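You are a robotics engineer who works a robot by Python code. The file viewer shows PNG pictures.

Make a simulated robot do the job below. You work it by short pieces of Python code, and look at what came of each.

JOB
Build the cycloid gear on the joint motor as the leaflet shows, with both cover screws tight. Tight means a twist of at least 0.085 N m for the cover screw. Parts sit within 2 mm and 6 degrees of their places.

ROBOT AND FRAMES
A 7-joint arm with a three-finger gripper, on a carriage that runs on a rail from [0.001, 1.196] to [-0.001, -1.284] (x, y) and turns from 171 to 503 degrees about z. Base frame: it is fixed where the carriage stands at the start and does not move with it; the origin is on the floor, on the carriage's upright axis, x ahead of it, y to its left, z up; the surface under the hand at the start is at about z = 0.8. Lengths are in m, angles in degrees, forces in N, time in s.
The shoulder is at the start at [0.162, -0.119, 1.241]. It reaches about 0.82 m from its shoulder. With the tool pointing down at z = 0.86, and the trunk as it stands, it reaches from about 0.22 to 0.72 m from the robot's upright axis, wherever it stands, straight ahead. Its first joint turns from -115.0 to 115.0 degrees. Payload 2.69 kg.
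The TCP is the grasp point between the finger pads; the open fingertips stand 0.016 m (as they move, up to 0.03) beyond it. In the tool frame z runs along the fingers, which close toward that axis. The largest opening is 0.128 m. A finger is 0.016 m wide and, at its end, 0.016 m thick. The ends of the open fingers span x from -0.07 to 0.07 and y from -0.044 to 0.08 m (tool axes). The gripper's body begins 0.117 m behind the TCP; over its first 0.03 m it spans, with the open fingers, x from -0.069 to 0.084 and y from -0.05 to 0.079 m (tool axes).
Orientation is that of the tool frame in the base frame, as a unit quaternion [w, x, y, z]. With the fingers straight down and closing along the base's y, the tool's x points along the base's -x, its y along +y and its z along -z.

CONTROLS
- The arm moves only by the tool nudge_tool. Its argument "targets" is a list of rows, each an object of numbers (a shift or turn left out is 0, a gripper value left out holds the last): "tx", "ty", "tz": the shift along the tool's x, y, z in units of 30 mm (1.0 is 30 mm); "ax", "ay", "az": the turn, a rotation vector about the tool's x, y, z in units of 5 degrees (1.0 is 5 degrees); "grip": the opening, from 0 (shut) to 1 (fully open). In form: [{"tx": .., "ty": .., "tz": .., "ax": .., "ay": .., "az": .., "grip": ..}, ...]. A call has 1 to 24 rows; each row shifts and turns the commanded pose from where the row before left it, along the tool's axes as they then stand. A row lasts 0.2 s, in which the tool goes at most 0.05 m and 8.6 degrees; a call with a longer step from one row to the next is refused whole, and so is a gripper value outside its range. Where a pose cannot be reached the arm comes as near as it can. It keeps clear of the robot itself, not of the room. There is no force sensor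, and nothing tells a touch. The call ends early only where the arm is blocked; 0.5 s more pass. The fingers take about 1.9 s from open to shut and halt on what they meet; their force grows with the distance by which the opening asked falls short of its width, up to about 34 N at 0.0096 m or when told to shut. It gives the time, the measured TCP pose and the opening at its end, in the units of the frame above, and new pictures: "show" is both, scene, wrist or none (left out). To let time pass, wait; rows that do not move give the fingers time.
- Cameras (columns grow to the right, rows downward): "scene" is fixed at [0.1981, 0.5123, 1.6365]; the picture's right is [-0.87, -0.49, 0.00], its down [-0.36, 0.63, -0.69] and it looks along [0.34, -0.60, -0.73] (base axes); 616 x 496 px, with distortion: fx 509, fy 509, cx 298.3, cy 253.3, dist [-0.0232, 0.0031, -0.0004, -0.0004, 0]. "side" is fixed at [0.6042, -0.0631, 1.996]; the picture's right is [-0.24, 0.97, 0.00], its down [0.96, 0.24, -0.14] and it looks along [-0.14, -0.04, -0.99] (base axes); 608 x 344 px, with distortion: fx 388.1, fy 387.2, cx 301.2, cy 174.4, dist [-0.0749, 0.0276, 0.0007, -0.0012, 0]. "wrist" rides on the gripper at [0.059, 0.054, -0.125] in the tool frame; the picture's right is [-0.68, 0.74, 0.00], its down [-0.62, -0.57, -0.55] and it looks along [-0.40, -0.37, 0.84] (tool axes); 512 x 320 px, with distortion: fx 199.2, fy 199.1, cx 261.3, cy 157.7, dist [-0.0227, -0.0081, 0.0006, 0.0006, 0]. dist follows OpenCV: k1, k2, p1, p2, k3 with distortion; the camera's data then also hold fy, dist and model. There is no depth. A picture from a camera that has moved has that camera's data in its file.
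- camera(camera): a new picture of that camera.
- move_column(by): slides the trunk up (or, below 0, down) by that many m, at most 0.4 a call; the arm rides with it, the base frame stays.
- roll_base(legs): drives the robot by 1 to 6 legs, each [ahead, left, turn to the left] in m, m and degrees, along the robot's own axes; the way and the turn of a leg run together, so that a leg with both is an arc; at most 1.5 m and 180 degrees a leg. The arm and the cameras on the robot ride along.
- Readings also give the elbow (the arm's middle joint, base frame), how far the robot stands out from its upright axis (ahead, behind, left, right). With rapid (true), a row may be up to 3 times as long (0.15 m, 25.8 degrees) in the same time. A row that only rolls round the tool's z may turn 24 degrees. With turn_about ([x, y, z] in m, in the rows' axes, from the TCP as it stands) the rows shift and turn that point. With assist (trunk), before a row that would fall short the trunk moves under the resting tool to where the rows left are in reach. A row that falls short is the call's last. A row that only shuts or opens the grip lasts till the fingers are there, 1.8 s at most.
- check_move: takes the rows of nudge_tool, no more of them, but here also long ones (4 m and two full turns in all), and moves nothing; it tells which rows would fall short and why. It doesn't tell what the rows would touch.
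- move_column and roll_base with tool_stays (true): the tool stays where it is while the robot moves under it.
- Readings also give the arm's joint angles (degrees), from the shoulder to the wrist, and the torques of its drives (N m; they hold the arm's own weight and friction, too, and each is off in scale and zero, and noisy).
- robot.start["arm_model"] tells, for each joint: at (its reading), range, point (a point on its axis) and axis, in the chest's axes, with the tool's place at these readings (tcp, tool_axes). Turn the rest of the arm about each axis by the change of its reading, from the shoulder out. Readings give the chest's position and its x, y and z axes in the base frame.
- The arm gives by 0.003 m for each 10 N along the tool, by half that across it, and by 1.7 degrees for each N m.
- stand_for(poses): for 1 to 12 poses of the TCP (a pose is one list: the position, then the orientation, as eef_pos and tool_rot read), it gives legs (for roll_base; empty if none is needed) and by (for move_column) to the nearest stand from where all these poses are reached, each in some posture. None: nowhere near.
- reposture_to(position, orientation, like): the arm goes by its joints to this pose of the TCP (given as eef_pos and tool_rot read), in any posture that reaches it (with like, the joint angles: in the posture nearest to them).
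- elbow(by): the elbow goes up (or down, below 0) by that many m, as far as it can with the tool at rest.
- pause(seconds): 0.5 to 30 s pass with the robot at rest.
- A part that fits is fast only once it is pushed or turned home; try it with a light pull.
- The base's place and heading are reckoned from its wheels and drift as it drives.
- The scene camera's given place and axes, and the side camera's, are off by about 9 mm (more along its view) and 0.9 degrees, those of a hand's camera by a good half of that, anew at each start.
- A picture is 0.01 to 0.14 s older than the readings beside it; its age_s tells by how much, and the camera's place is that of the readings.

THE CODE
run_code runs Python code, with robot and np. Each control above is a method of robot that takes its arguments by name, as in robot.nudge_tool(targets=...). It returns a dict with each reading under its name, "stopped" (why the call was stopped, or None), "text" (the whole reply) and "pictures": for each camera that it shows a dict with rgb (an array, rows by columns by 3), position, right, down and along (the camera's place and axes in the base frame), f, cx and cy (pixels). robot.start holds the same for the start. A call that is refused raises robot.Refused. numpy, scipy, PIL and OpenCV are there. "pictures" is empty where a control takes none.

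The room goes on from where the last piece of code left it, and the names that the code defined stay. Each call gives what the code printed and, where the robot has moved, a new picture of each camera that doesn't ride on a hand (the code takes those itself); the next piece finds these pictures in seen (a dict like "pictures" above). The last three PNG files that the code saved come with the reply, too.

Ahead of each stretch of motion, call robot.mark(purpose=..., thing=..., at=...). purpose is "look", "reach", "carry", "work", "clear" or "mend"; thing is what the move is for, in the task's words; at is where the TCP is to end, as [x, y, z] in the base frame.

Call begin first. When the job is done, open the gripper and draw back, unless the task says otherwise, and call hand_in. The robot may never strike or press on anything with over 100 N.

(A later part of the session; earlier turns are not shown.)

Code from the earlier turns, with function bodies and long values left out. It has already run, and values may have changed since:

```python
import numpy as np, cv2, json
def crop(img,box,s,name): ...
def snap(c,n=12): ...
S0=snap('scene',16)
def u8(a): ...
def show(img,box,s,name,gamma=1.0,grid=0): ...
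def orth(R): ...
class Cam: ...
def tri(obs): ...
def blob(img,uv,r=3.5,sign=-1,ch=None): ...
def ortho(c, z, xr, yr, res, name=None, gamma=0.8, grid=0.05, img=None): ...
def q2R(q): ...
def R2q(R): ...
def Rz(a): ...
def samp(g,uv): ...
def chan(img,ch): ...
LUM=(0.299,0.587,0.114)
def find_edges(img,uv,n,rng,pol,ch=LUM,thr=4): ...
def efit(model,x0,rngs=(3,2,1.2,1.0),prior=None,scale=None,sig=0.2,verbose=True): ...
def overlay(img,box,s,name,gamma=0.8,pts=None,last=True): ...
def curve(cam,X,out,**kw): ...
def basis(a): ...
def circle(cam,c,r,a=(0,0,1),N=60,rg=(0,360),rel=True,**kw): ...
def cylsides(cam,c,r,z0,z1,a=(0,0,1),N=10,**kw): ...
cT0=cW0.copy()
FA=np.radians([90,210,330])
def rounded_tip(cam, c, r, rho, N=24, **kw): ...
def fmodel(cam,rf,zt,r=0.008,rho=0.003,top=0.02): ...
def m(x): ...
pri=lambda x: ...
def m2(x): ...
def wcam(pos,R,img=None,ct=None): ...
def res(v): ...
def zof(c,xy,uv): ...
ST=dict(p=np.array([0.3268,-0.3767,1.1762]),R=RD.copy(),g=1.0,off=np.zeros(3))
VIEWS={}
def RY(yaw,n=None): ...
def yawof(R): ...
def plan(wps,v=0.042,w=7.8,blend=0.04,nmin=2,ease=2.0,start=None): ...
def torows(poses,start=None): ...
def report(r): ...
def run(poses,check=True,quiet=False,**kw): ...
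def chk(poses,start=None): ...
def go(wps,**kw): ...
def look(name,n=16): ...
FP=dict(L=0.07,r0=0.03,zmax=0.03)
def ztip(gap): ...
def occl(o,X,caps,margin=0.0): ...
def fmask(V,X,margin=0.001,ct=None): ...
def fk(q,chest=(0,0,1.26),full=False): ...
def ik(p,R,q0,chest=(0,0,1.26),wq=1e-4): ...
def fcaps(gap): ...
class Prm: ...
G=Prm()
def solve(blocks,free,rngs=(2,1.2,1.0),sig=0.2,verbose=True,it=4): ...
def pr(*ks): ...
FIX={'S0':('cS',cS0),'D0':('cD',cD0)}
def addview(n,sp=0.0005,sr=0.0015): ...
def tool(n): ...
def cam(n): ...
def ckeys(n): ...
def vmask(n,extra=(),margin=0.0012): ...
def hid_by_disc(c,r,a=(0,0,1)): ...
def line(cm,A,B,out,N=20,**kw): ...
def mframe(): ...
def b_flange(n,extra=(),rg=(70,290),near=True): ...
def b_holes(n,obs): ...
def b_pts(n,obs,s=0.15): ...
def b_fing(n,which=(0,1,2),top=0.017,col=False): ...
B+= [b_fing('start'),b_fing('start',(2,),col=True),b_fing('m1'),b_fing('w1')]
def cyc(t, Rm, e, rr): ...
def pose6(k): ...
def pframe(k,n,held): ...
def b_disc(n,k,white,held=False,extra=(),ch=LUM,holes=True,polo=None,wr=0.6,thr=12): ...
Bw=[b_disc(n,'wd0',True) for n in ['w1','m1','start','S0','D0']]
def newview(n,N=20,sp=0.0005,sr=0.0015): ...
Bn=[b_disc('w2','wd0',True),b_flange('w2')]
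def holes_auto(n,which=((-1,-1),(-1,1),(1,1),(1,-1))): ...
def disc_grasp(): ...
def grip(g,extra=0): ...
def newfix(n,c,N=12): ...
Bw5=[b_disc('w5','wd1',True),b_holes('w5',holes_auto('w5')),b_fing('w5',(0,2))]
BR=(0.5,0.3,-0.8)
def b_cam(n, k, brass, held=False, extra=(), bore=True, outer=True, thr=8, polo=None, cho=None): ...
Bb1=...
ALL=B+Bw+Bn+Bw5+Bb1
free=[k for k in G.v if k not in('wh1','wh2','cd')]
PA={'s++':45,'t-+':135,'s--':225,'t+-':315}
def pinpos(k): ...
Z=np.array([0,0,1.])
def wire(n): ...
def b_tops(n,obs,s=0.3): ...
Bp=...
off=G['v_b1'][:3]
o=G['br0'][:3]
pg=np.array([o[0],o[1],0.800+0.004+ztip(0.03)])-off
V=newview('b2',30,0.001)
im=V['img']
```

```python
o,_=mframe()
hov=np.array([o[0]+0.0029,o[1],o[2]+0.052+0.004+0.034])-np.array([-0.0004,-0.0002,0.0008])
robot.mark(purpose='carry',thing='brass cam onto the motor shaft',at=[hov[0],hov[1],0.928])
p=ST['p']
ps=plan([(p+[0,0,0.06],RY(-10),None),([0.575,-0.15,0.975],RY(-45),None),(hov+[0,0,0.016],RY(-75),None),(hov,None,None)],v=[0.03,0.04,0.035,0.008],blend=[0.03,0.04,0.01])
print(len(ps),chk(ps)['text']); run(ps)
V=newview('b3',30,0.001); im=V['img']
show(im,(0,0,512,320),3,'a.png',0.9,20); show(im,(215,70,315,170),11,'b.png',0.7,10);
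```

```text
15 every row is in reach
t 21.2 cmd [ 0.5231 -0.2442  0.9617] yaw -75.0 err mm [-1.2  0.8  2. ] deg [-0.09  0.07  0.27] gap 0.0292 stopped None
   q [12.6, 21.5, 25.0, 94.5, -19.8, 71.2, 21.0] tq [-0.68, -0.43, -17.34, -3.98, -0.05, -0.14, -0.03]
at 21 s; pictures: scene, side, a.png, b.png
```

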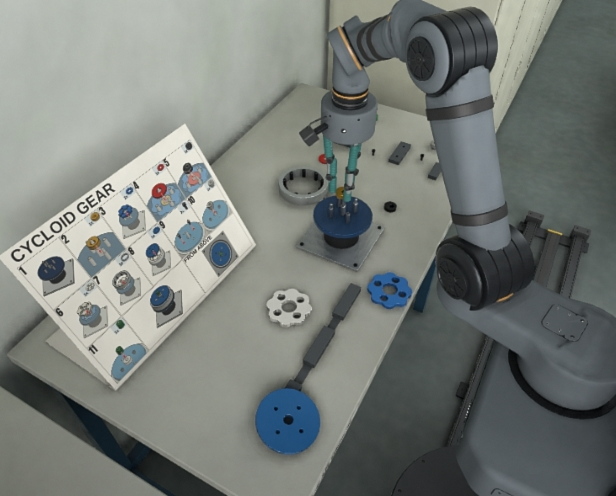

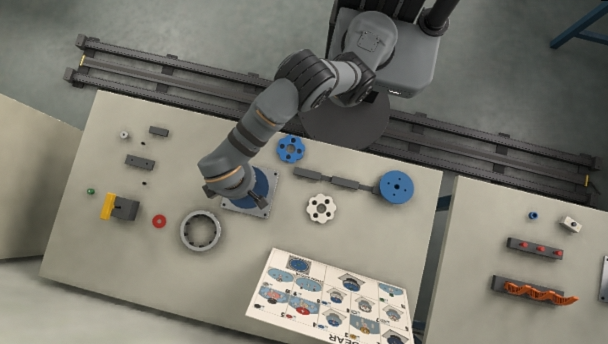

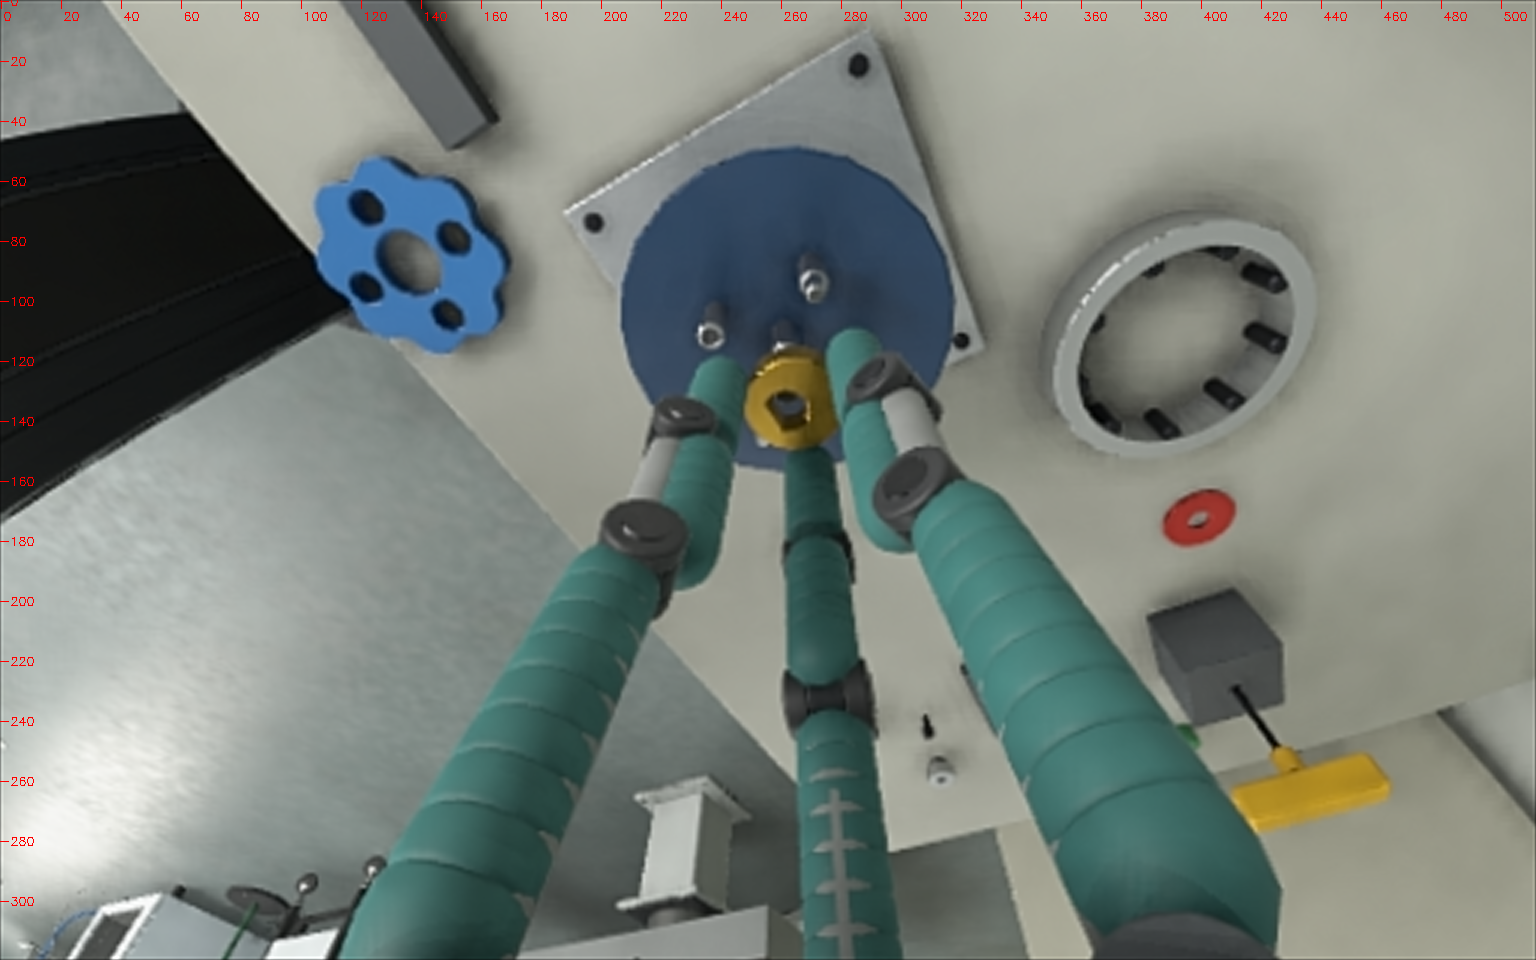

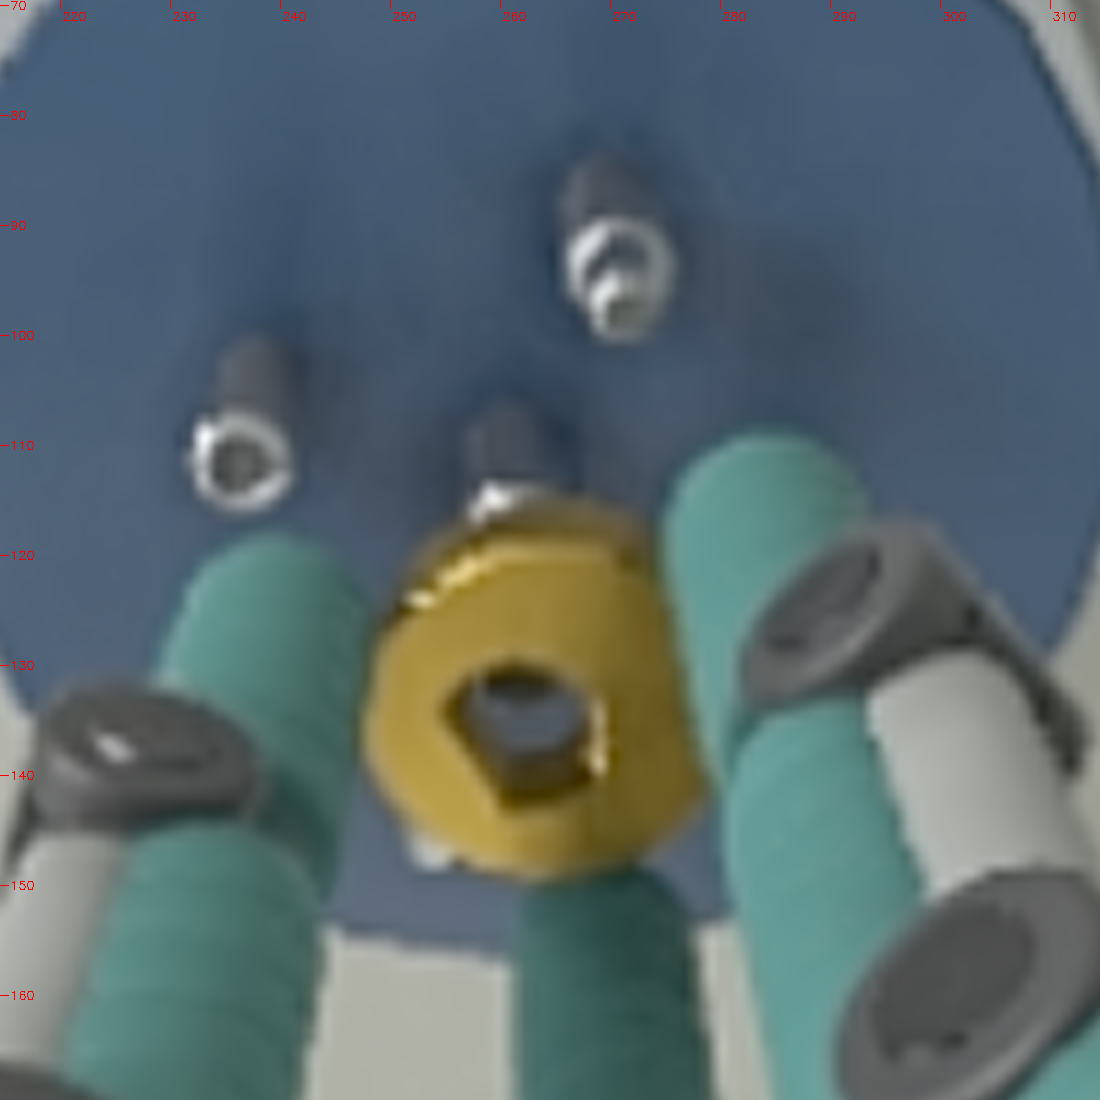

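```python
im=VIEWS['b3']['img']
def not_near(uvc,rpx): return lambda cm,X: np.linalg.norm(cm.proj(X)-uvc,axis=1)>rpx
G.add('bd0',[0.3665,-0.153,0.8085,0,0,np.radians(-2)],[.01,.01,.01,1e-4,1e-4,.1])
Bbl=[b_disc(n,'bd0',False,polo=1,holes=False,wr=0.5) for n in ['D0','S0','start','b3']]
solve(Bbl[:2],['bd0'],rngs=(2,1.2)); 
Bb3=[b_holes('b3',{(1,1):blob(im,(286,21.6),5.5),(-1,1):blob(im,(197.6,74),4.8),(1,-1):blob(im,(320,113.3),4.2)}),b_flange('b3',[not_near((264,134),19)],rg=(35,325),near=False),b_tops('b3',{'t-+':(236.5,111.6),'s++':(271,97.7)}),b_fing('b3',(0,2))]
solve(Bb3,['v_b3','zt_b3'],rngs=(3,2,1.2))
solve(Bbl,['bd0'],rngs=(2,1.2))
ALL=B+Bw+Bn+Bw5+Bb1+Bb3+Bp+Bbl
free=[k for k in G.v if k not in('wh1','wh2','cd','br0','pr','v_w3','v_w4','v_b2')]
solve(ALL,free,rngs=(1.2,1))
pr('he','mot','mdim','dd','pin','bd0','wd1','zt_b1','zt_b3','v_start','v_m1','v_w1','v_w2','v_w5','v_b1','v_b3')
overlay(im,(95,10,335,170),6,'a.png')
G.add('brh',[0,0,-0.026,0,0,np.radians(-105)],[.0003,.0003,.002,0.003,0.003,.5])
solve([b_cam('b3','brh',True,True,bore=False)],['brh'],rngs=(2,1.2))
solve([b_cam('b3','brh',True,True)],['brh'],rngs=(1.5,1.2,1)); pr('brh'); print(np.degrees(G['brh'][5]))
overlay(im,(240,108,290,155),20,'b.png',0.7)
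G.add('brh2',G['brh'],[.0003,.0003,.002,0.003,0.003,.5])
solve([b_cam('b2','brh2',True,True)],['brh2'],rngs=(1.5,1.2,1)); pr('brh2'); print(np.degrees(G['brh2'][5]))
```

```text
blocks n:med px 119:0.29 167:0.11
blocks n:med px 6:0.17 41:0.12 4:0.16 13:0.18
blocks n:med px 116:0.23 164:0.16 86:0.40 133:0.15
blocks n:med px 6:0.19 12:0.06 10:0.04 8:0.13 12:0.08 10:0.05 6:0.10 4:0.13 10:0.06 4:0.06 4:0.07 6:0.03 4:0.03 2:0.04 66:0.16 70:0.10 70:0.12 70:0.14 43:0.13 20:0.20 53:0.11 48:0.15 88:0.12 144:0.13 226:0.10 83:0.12 188:0.10 206:0.10 166:0.10 226:0.10 41:0.15 4:0.04 236:0.13 4:0.07 29:0.09 4:0.13 70:0.15 0:0.00 91:0.09 118:0.12 6:0.17 41:0.10 4:0.14 14:0.25 10:0.06 4:0.15 10:0.06 113:0.22 164:0.11 77:0.32 132:0.15
   he [-4.05  3.68 -4.49  4.05 -1.81  2.35] +- [0.16 0.38 0.69 0.83 0.87 0.46]
   mot [ 520.04 -244.57  872.34   -3.12] +- [0.32 0.37 0.79 0.89]
   mdim [63.53 65.28 64.92  8.46] +- [0.09 0.13 0.09 0.25]
   dd [42.35  2.86  5.47  8.72 27.47  7.82 15.4 ] +- [0.08 0.03 0.28 0.18 0.05 0.04 0.05]
   pin [27.48 25.33 35.9  24.5  51.91] +- [0.12 0.28 0.28 3.   0.56]
   bd0 [ 366.94 -153.36  807.57    0.     -0.    -60.1 ] +- [0.36 0.38 0.85 0.1  0.1  3.8 ]
   wd1 [ 525.05  -17.44  808.      0.     -0.   -459.06] +- [0.37 0.41 0.85 0.1  0.1  1.62]
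   zt_b1 [30.2   0.03] +- [0.36 0.09]
   zt_b3 [35.25 -0.08] +- [1.1  0.13]
   v_start [ 0.11 -0.35 -0.04 -1.23 -0.22 -2.72] +- [0.42 0.42 0.43 0.97 1.05 0.76]
   v_m1 [ 0.14 -0.19  0.08  2.05 -1.2   0.68] +- [0.3  0.29 0.29 0.95 1.04 0.78]
   v_w1 [ 0.04  0.72 -0.18  0.96  0.75 -1.  ] +- [0.32 0.34 0.33 1.04 1.08 0.88]
   v_w2 [ 0.03  0.68  0.7  -1.02  1.27 -1.26] +- [0.34 0.34 0.37 1.4  1.51 1.09]
   v_w5 [-0.16 -0.38 -0.25 -0.98  0.14 -0.69] +- [0.34 0.4  0.4  1.01 1.34 0.93]
   v_b1 [-0.71 -0.6   0.85  2.21  0.63  1.76] +- [0.34 0.35 0.39 1.09 1.13 0.93]
   v_b3 [-0.52  0.16  0.16 -2.36  1.24  1.84] +- [0.4  0.33 0.34 1.15 1.13 0.89]
blocks n:med px 28:0.25
blocks n:med px 56:0.18
   brh [    0.12    -0.15   -24.69     0.39    -0.06 -2015.78] +- [ 0.22  0.18  0.5   2.98  2.99 56.  ]
-115.49574174498692
blocks n:med px 89:0.21
   brh2 [   -0.2     -0.2    -25.29     0.46     0.05 -1765.07] +- [ 0.18  0.18  0.49  2.98  2.97 33.1 ]
-101.13099603180501
at 21 s; pictures: a.png, b.png
```

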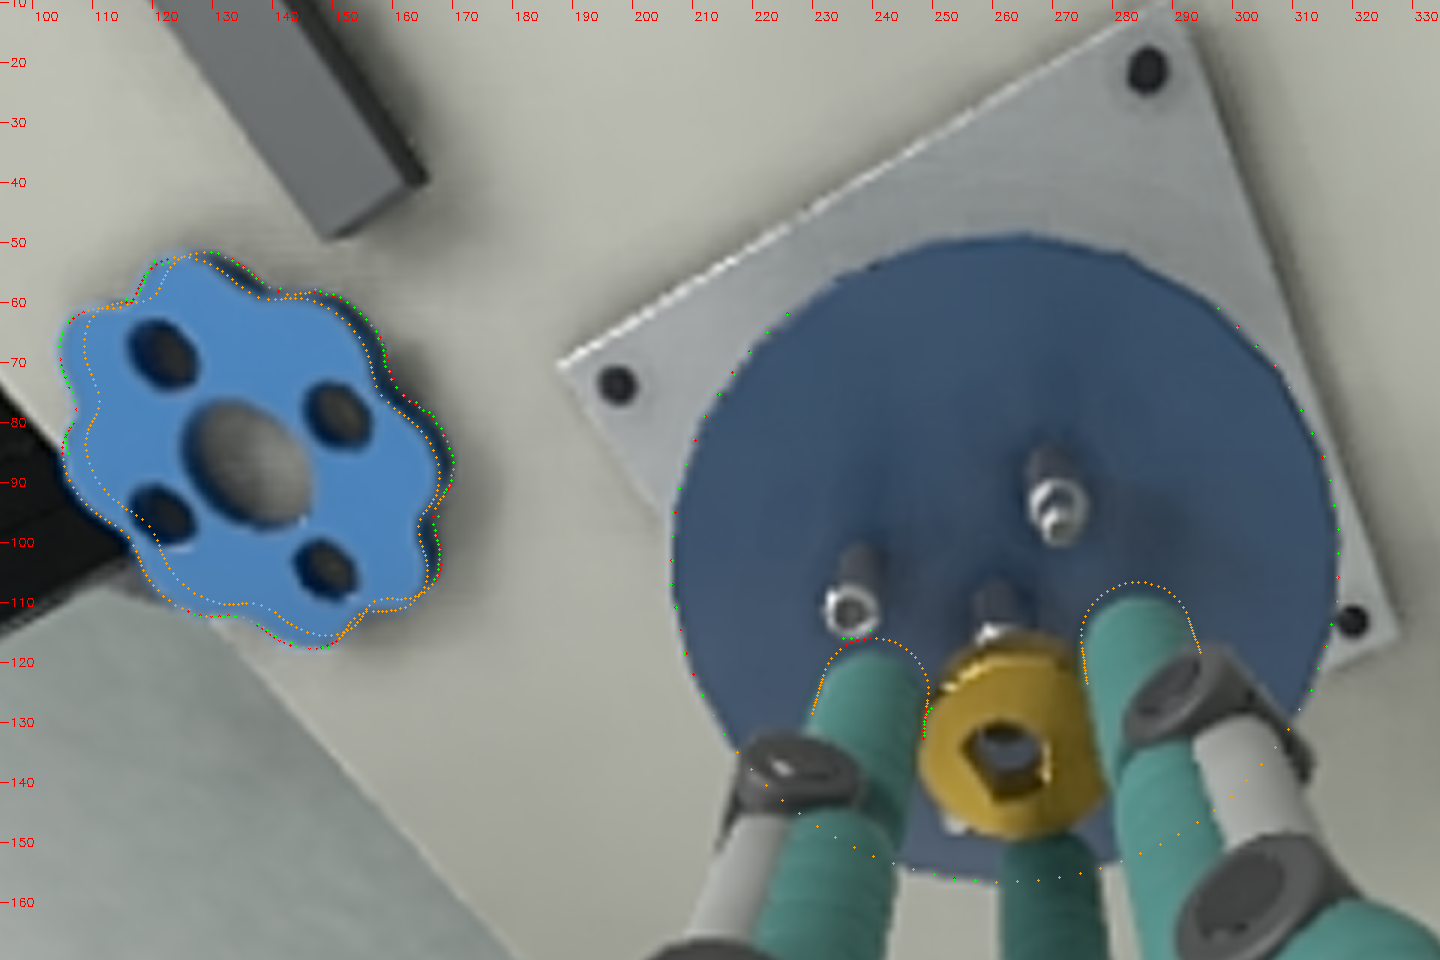

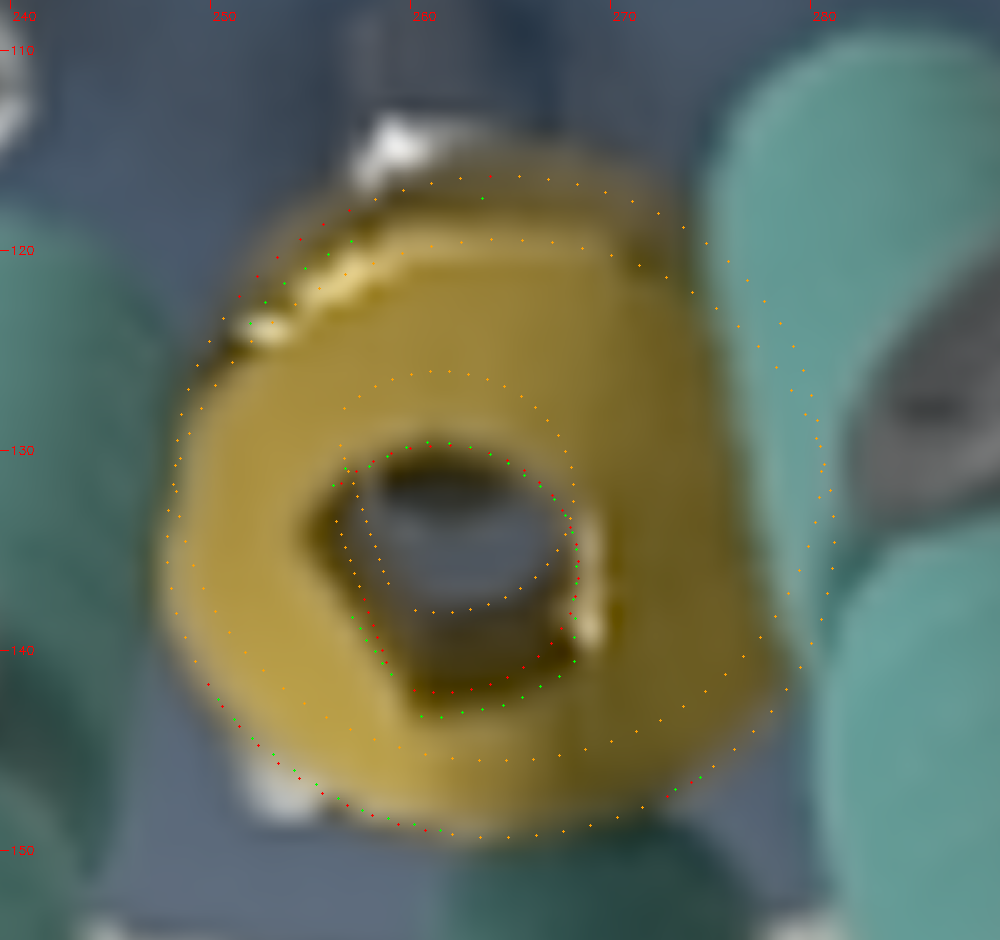

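```python
Bb3=Bb3[:3]; G.v['zt_b3'][:]=[0.0301,0]
ALL=B+Bw+Bn+Bw5+Bb1+Bb3+Bp
free=[k for k in G.v if k not in('wh1','wh2','cd','br0','pr','v_w3','v_w4','v_b2','brh','brh2','bd0','zt_b3')]
solve(ALL,free,rngs=(1.2,1),verbose=False)
pr('he','mot','v_m1','v_b1','v_b3')
def vmask(n,extra=(),margin=0.0004):
    def f(X):
        ok=np.ones(len(X),bool)
        if n not in FIX:
            p,R=tool(n); ok&=~occl(cT0.adj(G['he']).p,(X-p)@R,fcaps(VIEWS[n]['r']['finger_gap']),margin)
        for e in extra: ok&=e(cam(n),X)
        return ok
    return f
def fcaps(gap):
    rf=gap/2+0.008; zt=ztip(gap); C=[]
    for a in FA:
        e=np.array([np.cos(a),np.sin(a),0]); t=np.array([-e[1],e[0],0]); Z=np.array([0,0,1.])
        C.append((rf*e+(zt-0.005)*Z,rf*e+(zt-0.036)*Z,0.0084))
        C.append((rf*e+(zt-0.040)*Z,rf*e+(zt-0.072)*Z,0.0084))
        C.append(((rf+0.007)*e+(zt-0.036)*Z,(rf+0.007)*e+(zt-0.076)*Z,0.0055))
        for z in (0.038,0.080): C.append(((rf+0.007)*e+(zt-z)*Z-0.003*t,(rf+0.007)*e+(zt-z)*Z+0.003*t,0.0075))
        C.append(((rf+0.0085)*e+(zt-0.082)*Z,(FP['r0']+0.0085)*e+(FP['zmax']-0.082-FP['L'])*Z,0.009))
    return C
G.add('brh',[0,0,-0.026,0,0,np.radians(-105)],[.0002,.0002,.002,0.003,0.003,.5])
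Bc=[b_cam('b3','brh',True,True),b_cam('b2','brh',True,True),b_cam('b1','br0',True)]
solve(Bc,['brh','br0','cd'],rngs=(1.5,1.2,1)); pr('brh','br0','cd'); print(np.degrees([G['brh'][5],G['br0'][5]]))
for n in ('b2','b3'):
    G.add('brh2',G['brh'],[.0002,.0002,.002,0.003,0.003,.5]); solve([b_cam(n,'brh2',True,True)],['brh2'],rngs=(1.2,1)); pr('brh2'); print(np.degrees(G['brh2'][5]))
overlay(im,(240,108,290,155),20,'a.png',0.7)
o,R=pframe('brh','b3',True); print('cam top',o,'bore - shaft',(o+R[:,0]*G['cd'][2]-mframe()[0])*1000,'flat',np.degrees(np.arctan2(R[1,0],R[0,0])))
ortho(cam('b3'),o[2],(0.505,0.54),(-0.262,-0.227),0.00004,'b.png',0.7,0.005);
```

```text
he [-4.01  3.66 -4.52  3.88 -1.57  2.39] +- [0.16 0.38 0.71 0.84 0.89 0.46]
   mot [ 519.96 -244.53  872.31   -3.14] +- [0.33 0.38 0.8  0.89]
   v_m1 [ 0.09 -0.21  0.11  2.23 -1.27  0.92] +- [0.3  0.3  0.3  0.95 1.05 0.8 ]
   v_b1 [-0.75 -0.55  0.84  2.07  0.51  1.8 ] +- [0.34 0.35 0.39 1.09 1.13 0.93]
   v_b3 [-0.63  0.12  0.21 -2.18  1.15  1.46] +- [0.41 0.33 0.35 1.18 1.18 1.  ]
blocks n:med px 75:0.34 98:0.18 127:0.12
   brh [   -0.05     0.08   -24.81     0.39    -0.79 -1864.07] +- [ 0.14  0.13  0.37  2.95  2.95 30.07]
   br0 [  604.06   -95.21   807.78     0.      -0.   -1844.6 ] +- [ 0.13  0.25  0.56  0.1   0.1  30.38]
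   cd [14.75  8.63  2.86  6.09  3.69] +- [0.07 0.28 0.09 0.06 0.11]
[-106.8035 -105.6878]
blocks n:med px 98:0.15
   brh2 [   -0.09     0.1    -24.86     0.56    -1.25 -1814.3 ] +- [ 0.13  0.13  0.35  2.96  2.95 31.33]
-103.95151797227551
blocks n:med px 68:0.13
   brh2 [   -0.05     0.06   -24.65     0.79    -0.69 -2003.03] +- [ 0.15  0.13  0.35  2.97  2.98 46.68]
-114.76532851773162
cam top [ 0.5225 -0.2441  0.9371] bore - shaft [-0.2933  0.5201 64.7597] flat 178.28014022966985
at 21 s; pictures: a.png, b.png
```

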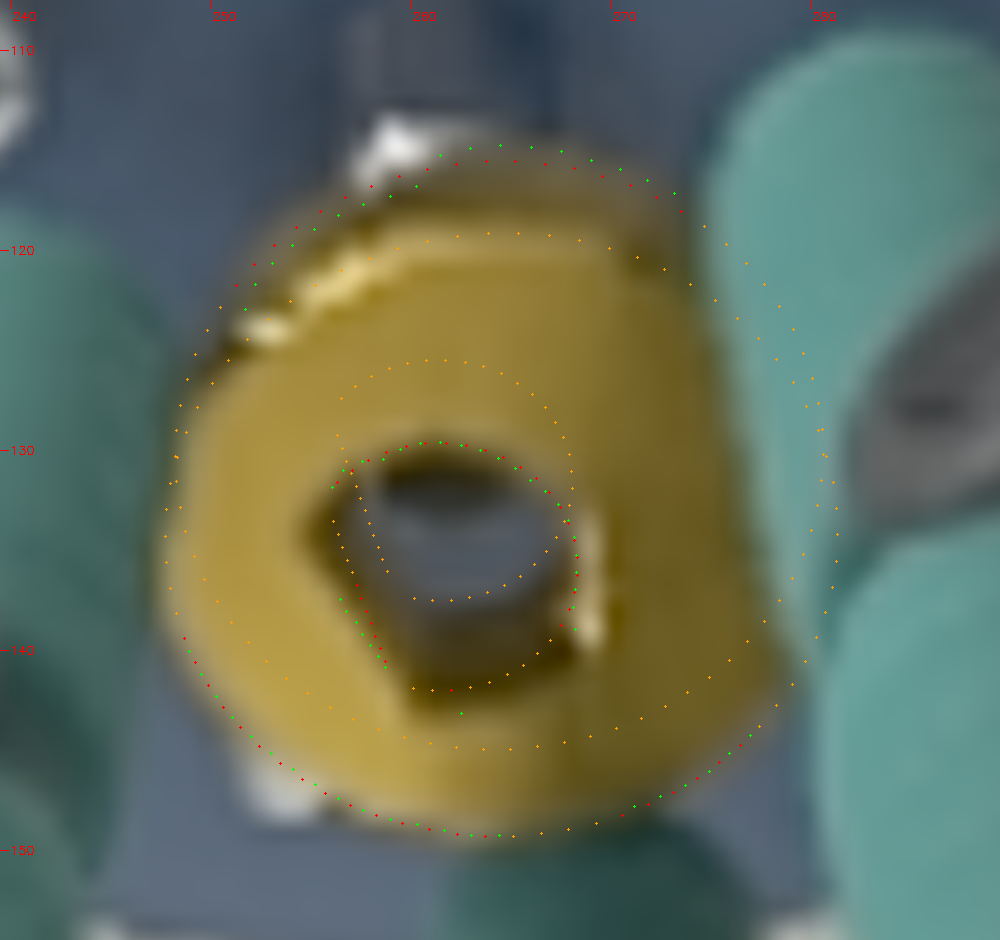

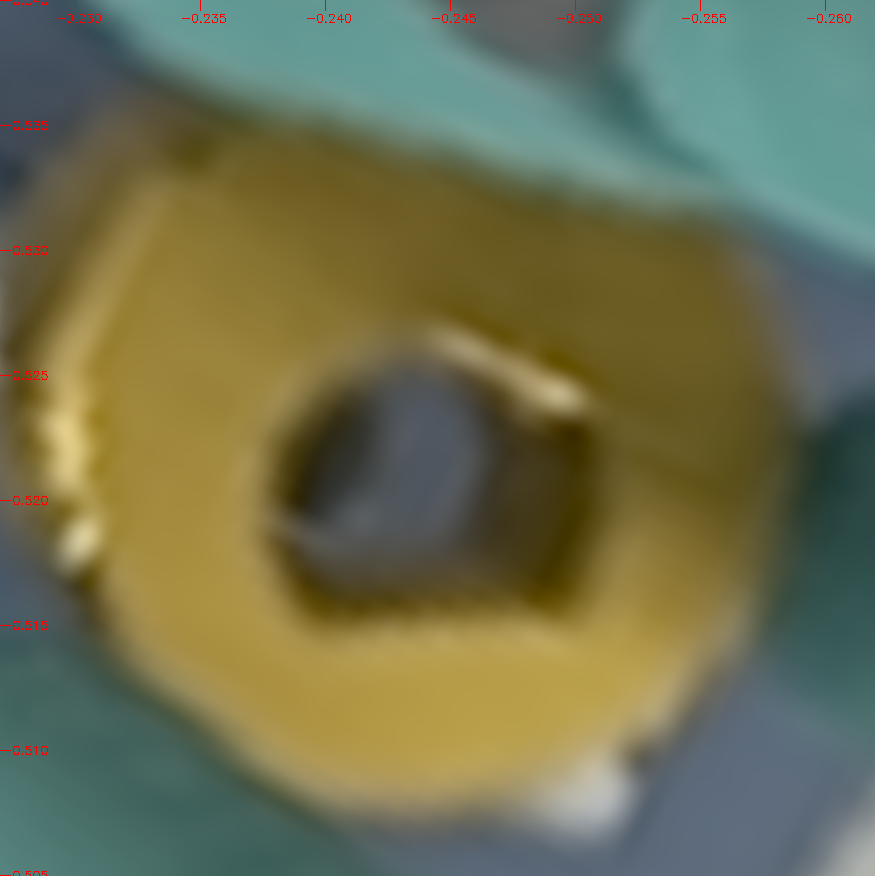

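```python
p=ST['p']+[0.0003,-0.0005,0]
go([(p-[0,0,0.002],RY(-74.5),None),([p[0],p[1],0.9328],None,None)],v=[0.002,0.007],blend=0.001)
def mview(n,hide=None,N=20,sp=0.001,flange=(35,325),verbose=True):
    V=newview(n,N,sp,0.0015)
    if 'last' in mview.__dict__: G.v['v_'+n][:]=G['v_'+mview.last]
    ex=[] if hide is None else (hide if isinstance(hide,list) else [hide])
    Bs=[b_flange(n,ex,rg=flange,near=False)]
    h=holes_auto(n)
    if h: Bs.append(b_holes(n,h))
    solve(Bs,['v_'+n],rngs=(3,2),verbose=False)
    h=holes_auto(n); Bs=Bs[:1]+([b_holes(n,h)] if h else [])
    solve(Bs,['v_'+n],rngs=(1.2,1),verbose=verbose); V['B']=Bs; mview.last=n
    if verbose: pr('v_'+n); print('   tool-motor mm',(tool(n)[0]-mframe()[0])*1000,list(h))
    return V
mview.last='b3'
V=mview('b4',not_near((264,134),19)); im=V['img']
overlay(im,(170,0,350,190),6,'a.png',0.8,pts=wire('b4'))
G.add('brh2',G['brh'],[.0002,.0002,.002,0.003,0.003,.5]); solve([b_cam('b4','brh2',True,True)],['brh2'],rngs=(1.2,1)); pr('brh2')
o,R=pframe('brh','b4',True); print('bore - shaft',(o+R[:,0]*G['cd'][2]-mframe()[0])*1000)
show(im,(225,90,305,170),13,'b.png',0.7,10);
```

```text
t 23.0 cmd [ 0.5234 -0.2447  0.9328] yaw -74.5 err mm [0.3 0.7 1.4] deg [-0.07 -0.09 -0.13] gap 0.0292 stopped None
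   q [11.7, 22.7, 27.6, 97.5, -17.6, 64.2, 22.9] tq [-0.42, -0.52, -17.05, -3.87, 0.01, -0.25, -0.06]
blocks n:med px 44:0.18 4:0.12
   v_b4 [-0.2  -0.11  0.   -1.24  0.31 -2.48] +- [0.13 0.15 0.18 1.26 1.19 0.9 ]
   tool-motor mm [ 3.2566 -0.3171 60.489 ] [(-1, 1), (1, 1)]
blocks n:med px 58:0.27
   brh2 [   -0.27     0.14   -24.63     0.09    -1.17 -1924.05] +- [ 0.14  0.14  0.41  2.98  2.99 56.59]
bore - shaft [ 0.4526 -0.2083 35.6829]
at 23 s; pictures: scene, side, a.png, b.png
```

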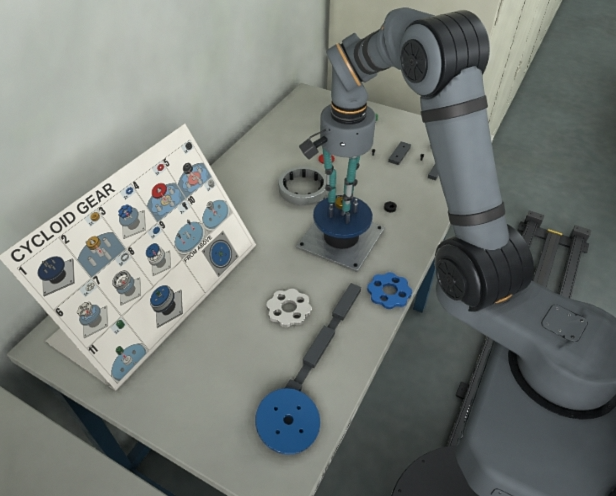

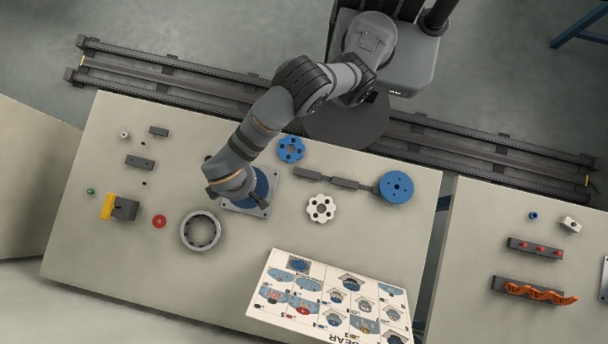

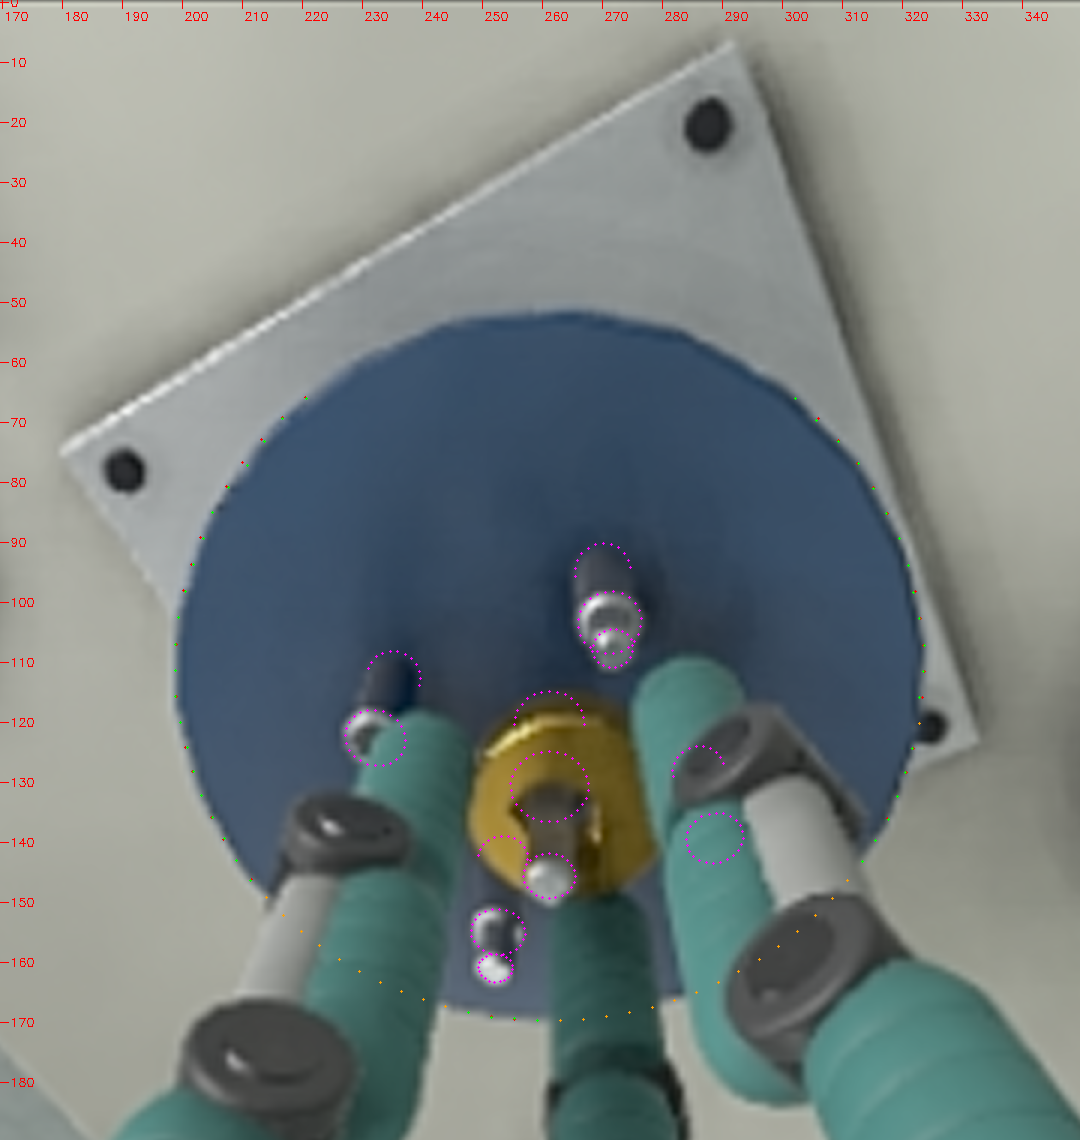

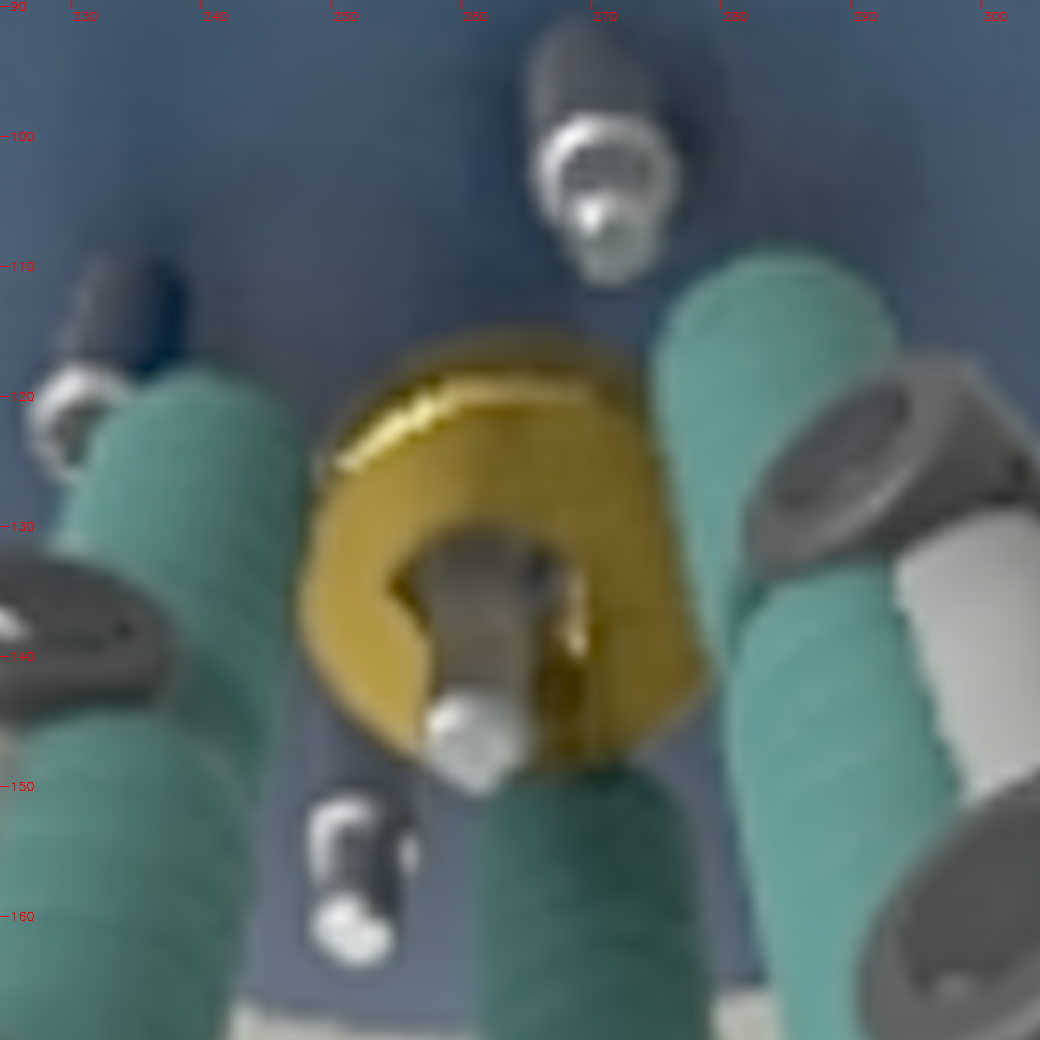

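```python
p=ST['p']+[-0.00035,0.00015,0]
go([(p-[0,0,0.001],None,None),([p[0],p[1],0.9280],None,None)],v=[0.001,0.002],blend=0.0005,ease=1)
V=mview('b5',not_near((264,134),19)); im=V['img']
G.add('brh2',G['brh'],[.0002,.0002,.003,0.003,0.003,.5]); solve([b_cam('b5','brh2',True,True,bore=False)],['brh2'],rngs=(2,1.2,1)); pr('brh2')
o,R=pframe('brh','b5',True); print('bore - shaft',(o+R[:,0]*G['cd'][2]-mframe()[0])*1000)
show(im,(225,90,305,170),13,'b.png',0.7,10);
```

```text
t 24.1 cmd [ 0.5231 -0.2446  0.928 ] yaw -74.5 err mm [-0.9  0.5  1.7] deg [-0.18  0.14 -0.23] gap 0.0292 stopped None
   q [11.5, 23.0, 28.0, 98.2, -17.2, 63.0, 23.2] tq [-0.11, -0.74, -17.29, -4.07, -0.06, -0.1, -0.06]
blocks n:med px 44:0.18 4:0.19
   v_b5 [-0.32  0.22  0.05 -1.14  0.24 -2.93] +- [0.13 0.14 0.17 1.25 1.19 0.92]
   tool-motor mm [ 2.7919  0.1662 55.7404] [(-1, 1), (1, 1)]
blocks n:med px 34:0.53
   brh2 [   -0.       0.14   -24.81     0.36    -0.85 -1651.78] +- [  0.17   0.15   0.44   2.99   2.99 152.25]
bore - shaft [-0.0103  0.2788 30.9341]
at 24 s; pictures: scene, side, b.png
```

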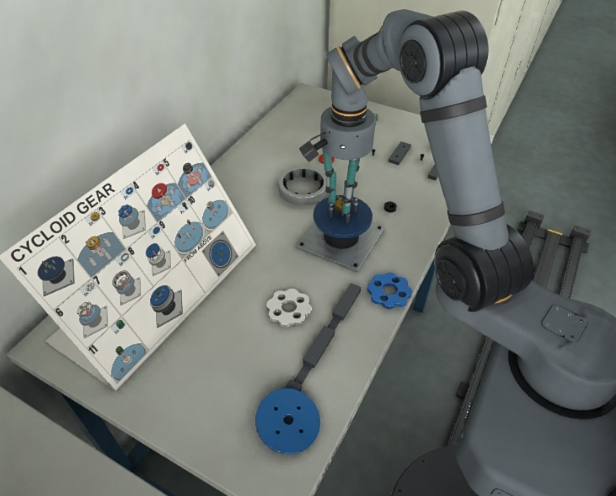

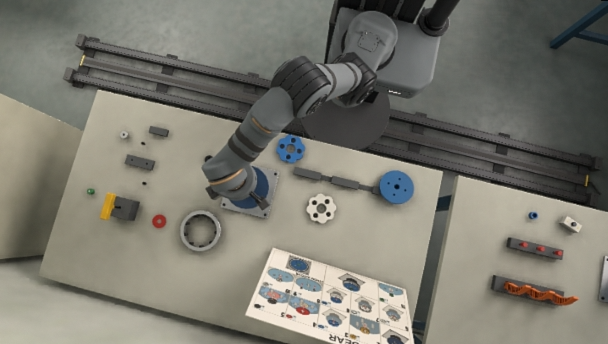

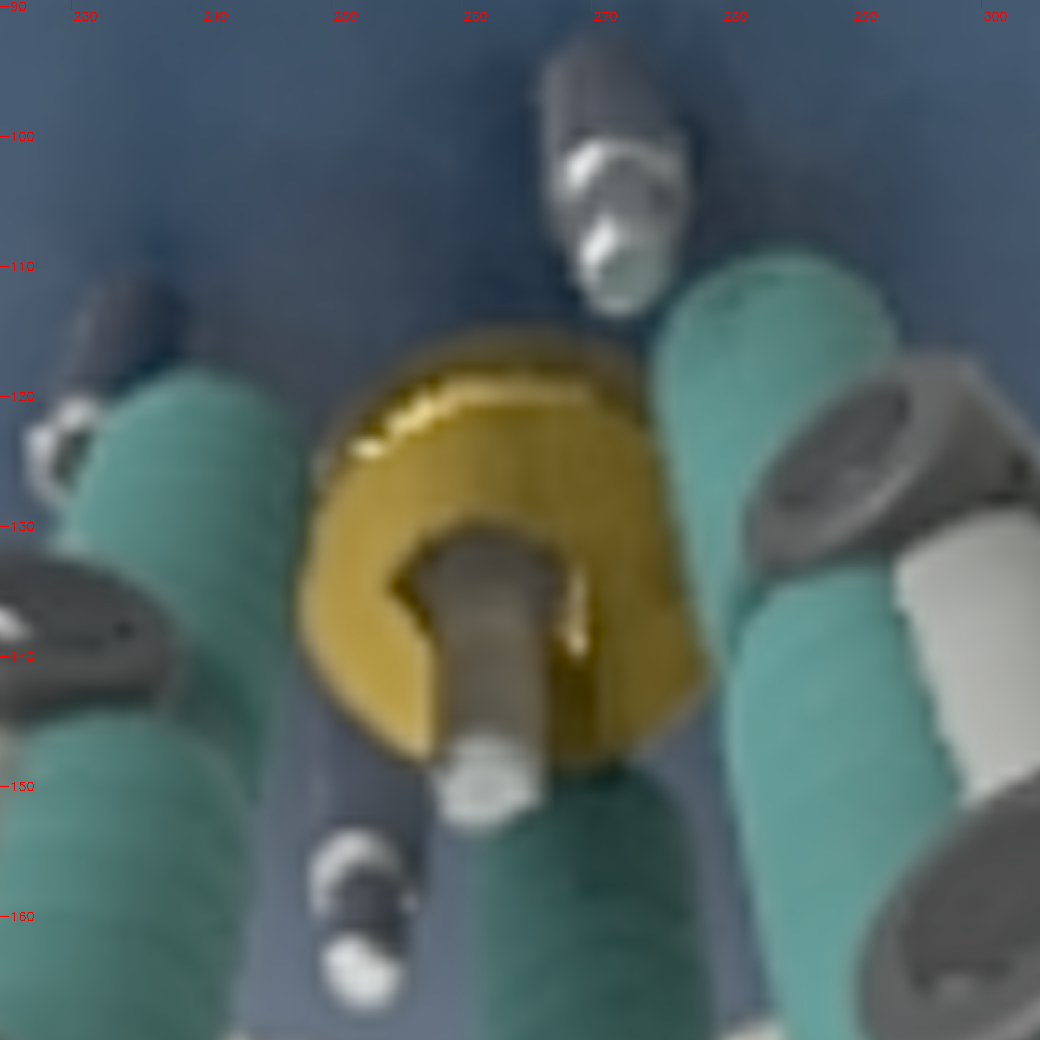

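```python
robot.mark(purpose='clear',thing='brass cam',at=[float(ST['p'][0]),float(ST['p'][1]),0.97])
grip(0.035/0.128,1)
V=mview('b6',not_near((264,134),10)); im=V['img']
o,_=mframe(); cm=cam('b6')
show(im,(225,90,305,170),13,'b.png',0.7,10)
overlay(im,(225,90,305,170),13,'a.png',0.7,pts=[circle(cm,o+[0.0029,0,0.009],0.0148)['uv']],last=False);
```

```text
t 24.9 cmd [ 0.5231 -0.2446  0.928 ] yaw -74.5 err mm [-0.8  0.3  2. ] deg [-0.16 -0.02 -0.23] gap 0.0347 stopped None
   q [11.5, 22.9, 28.0, 98.1, -17.2, 63.0, 23.2] tq [-0.17, -0.45, -16.33, -3.84, -0.04, 0.27, -0.04]
blocks n:med px 43:0.21 4:0.23
   v_b6 [-0.08 -0.03  0.16 -1.01  0.48 -2.68] +- [0.13 0.15 0.19 1.25 1.19 0.92]
   tool-motor mm [ 3.0304 -0.0808 55.8465] [(-1, 1), (1, 1)]
at 25 s; pictures: scene, side, b.png, a.png
```

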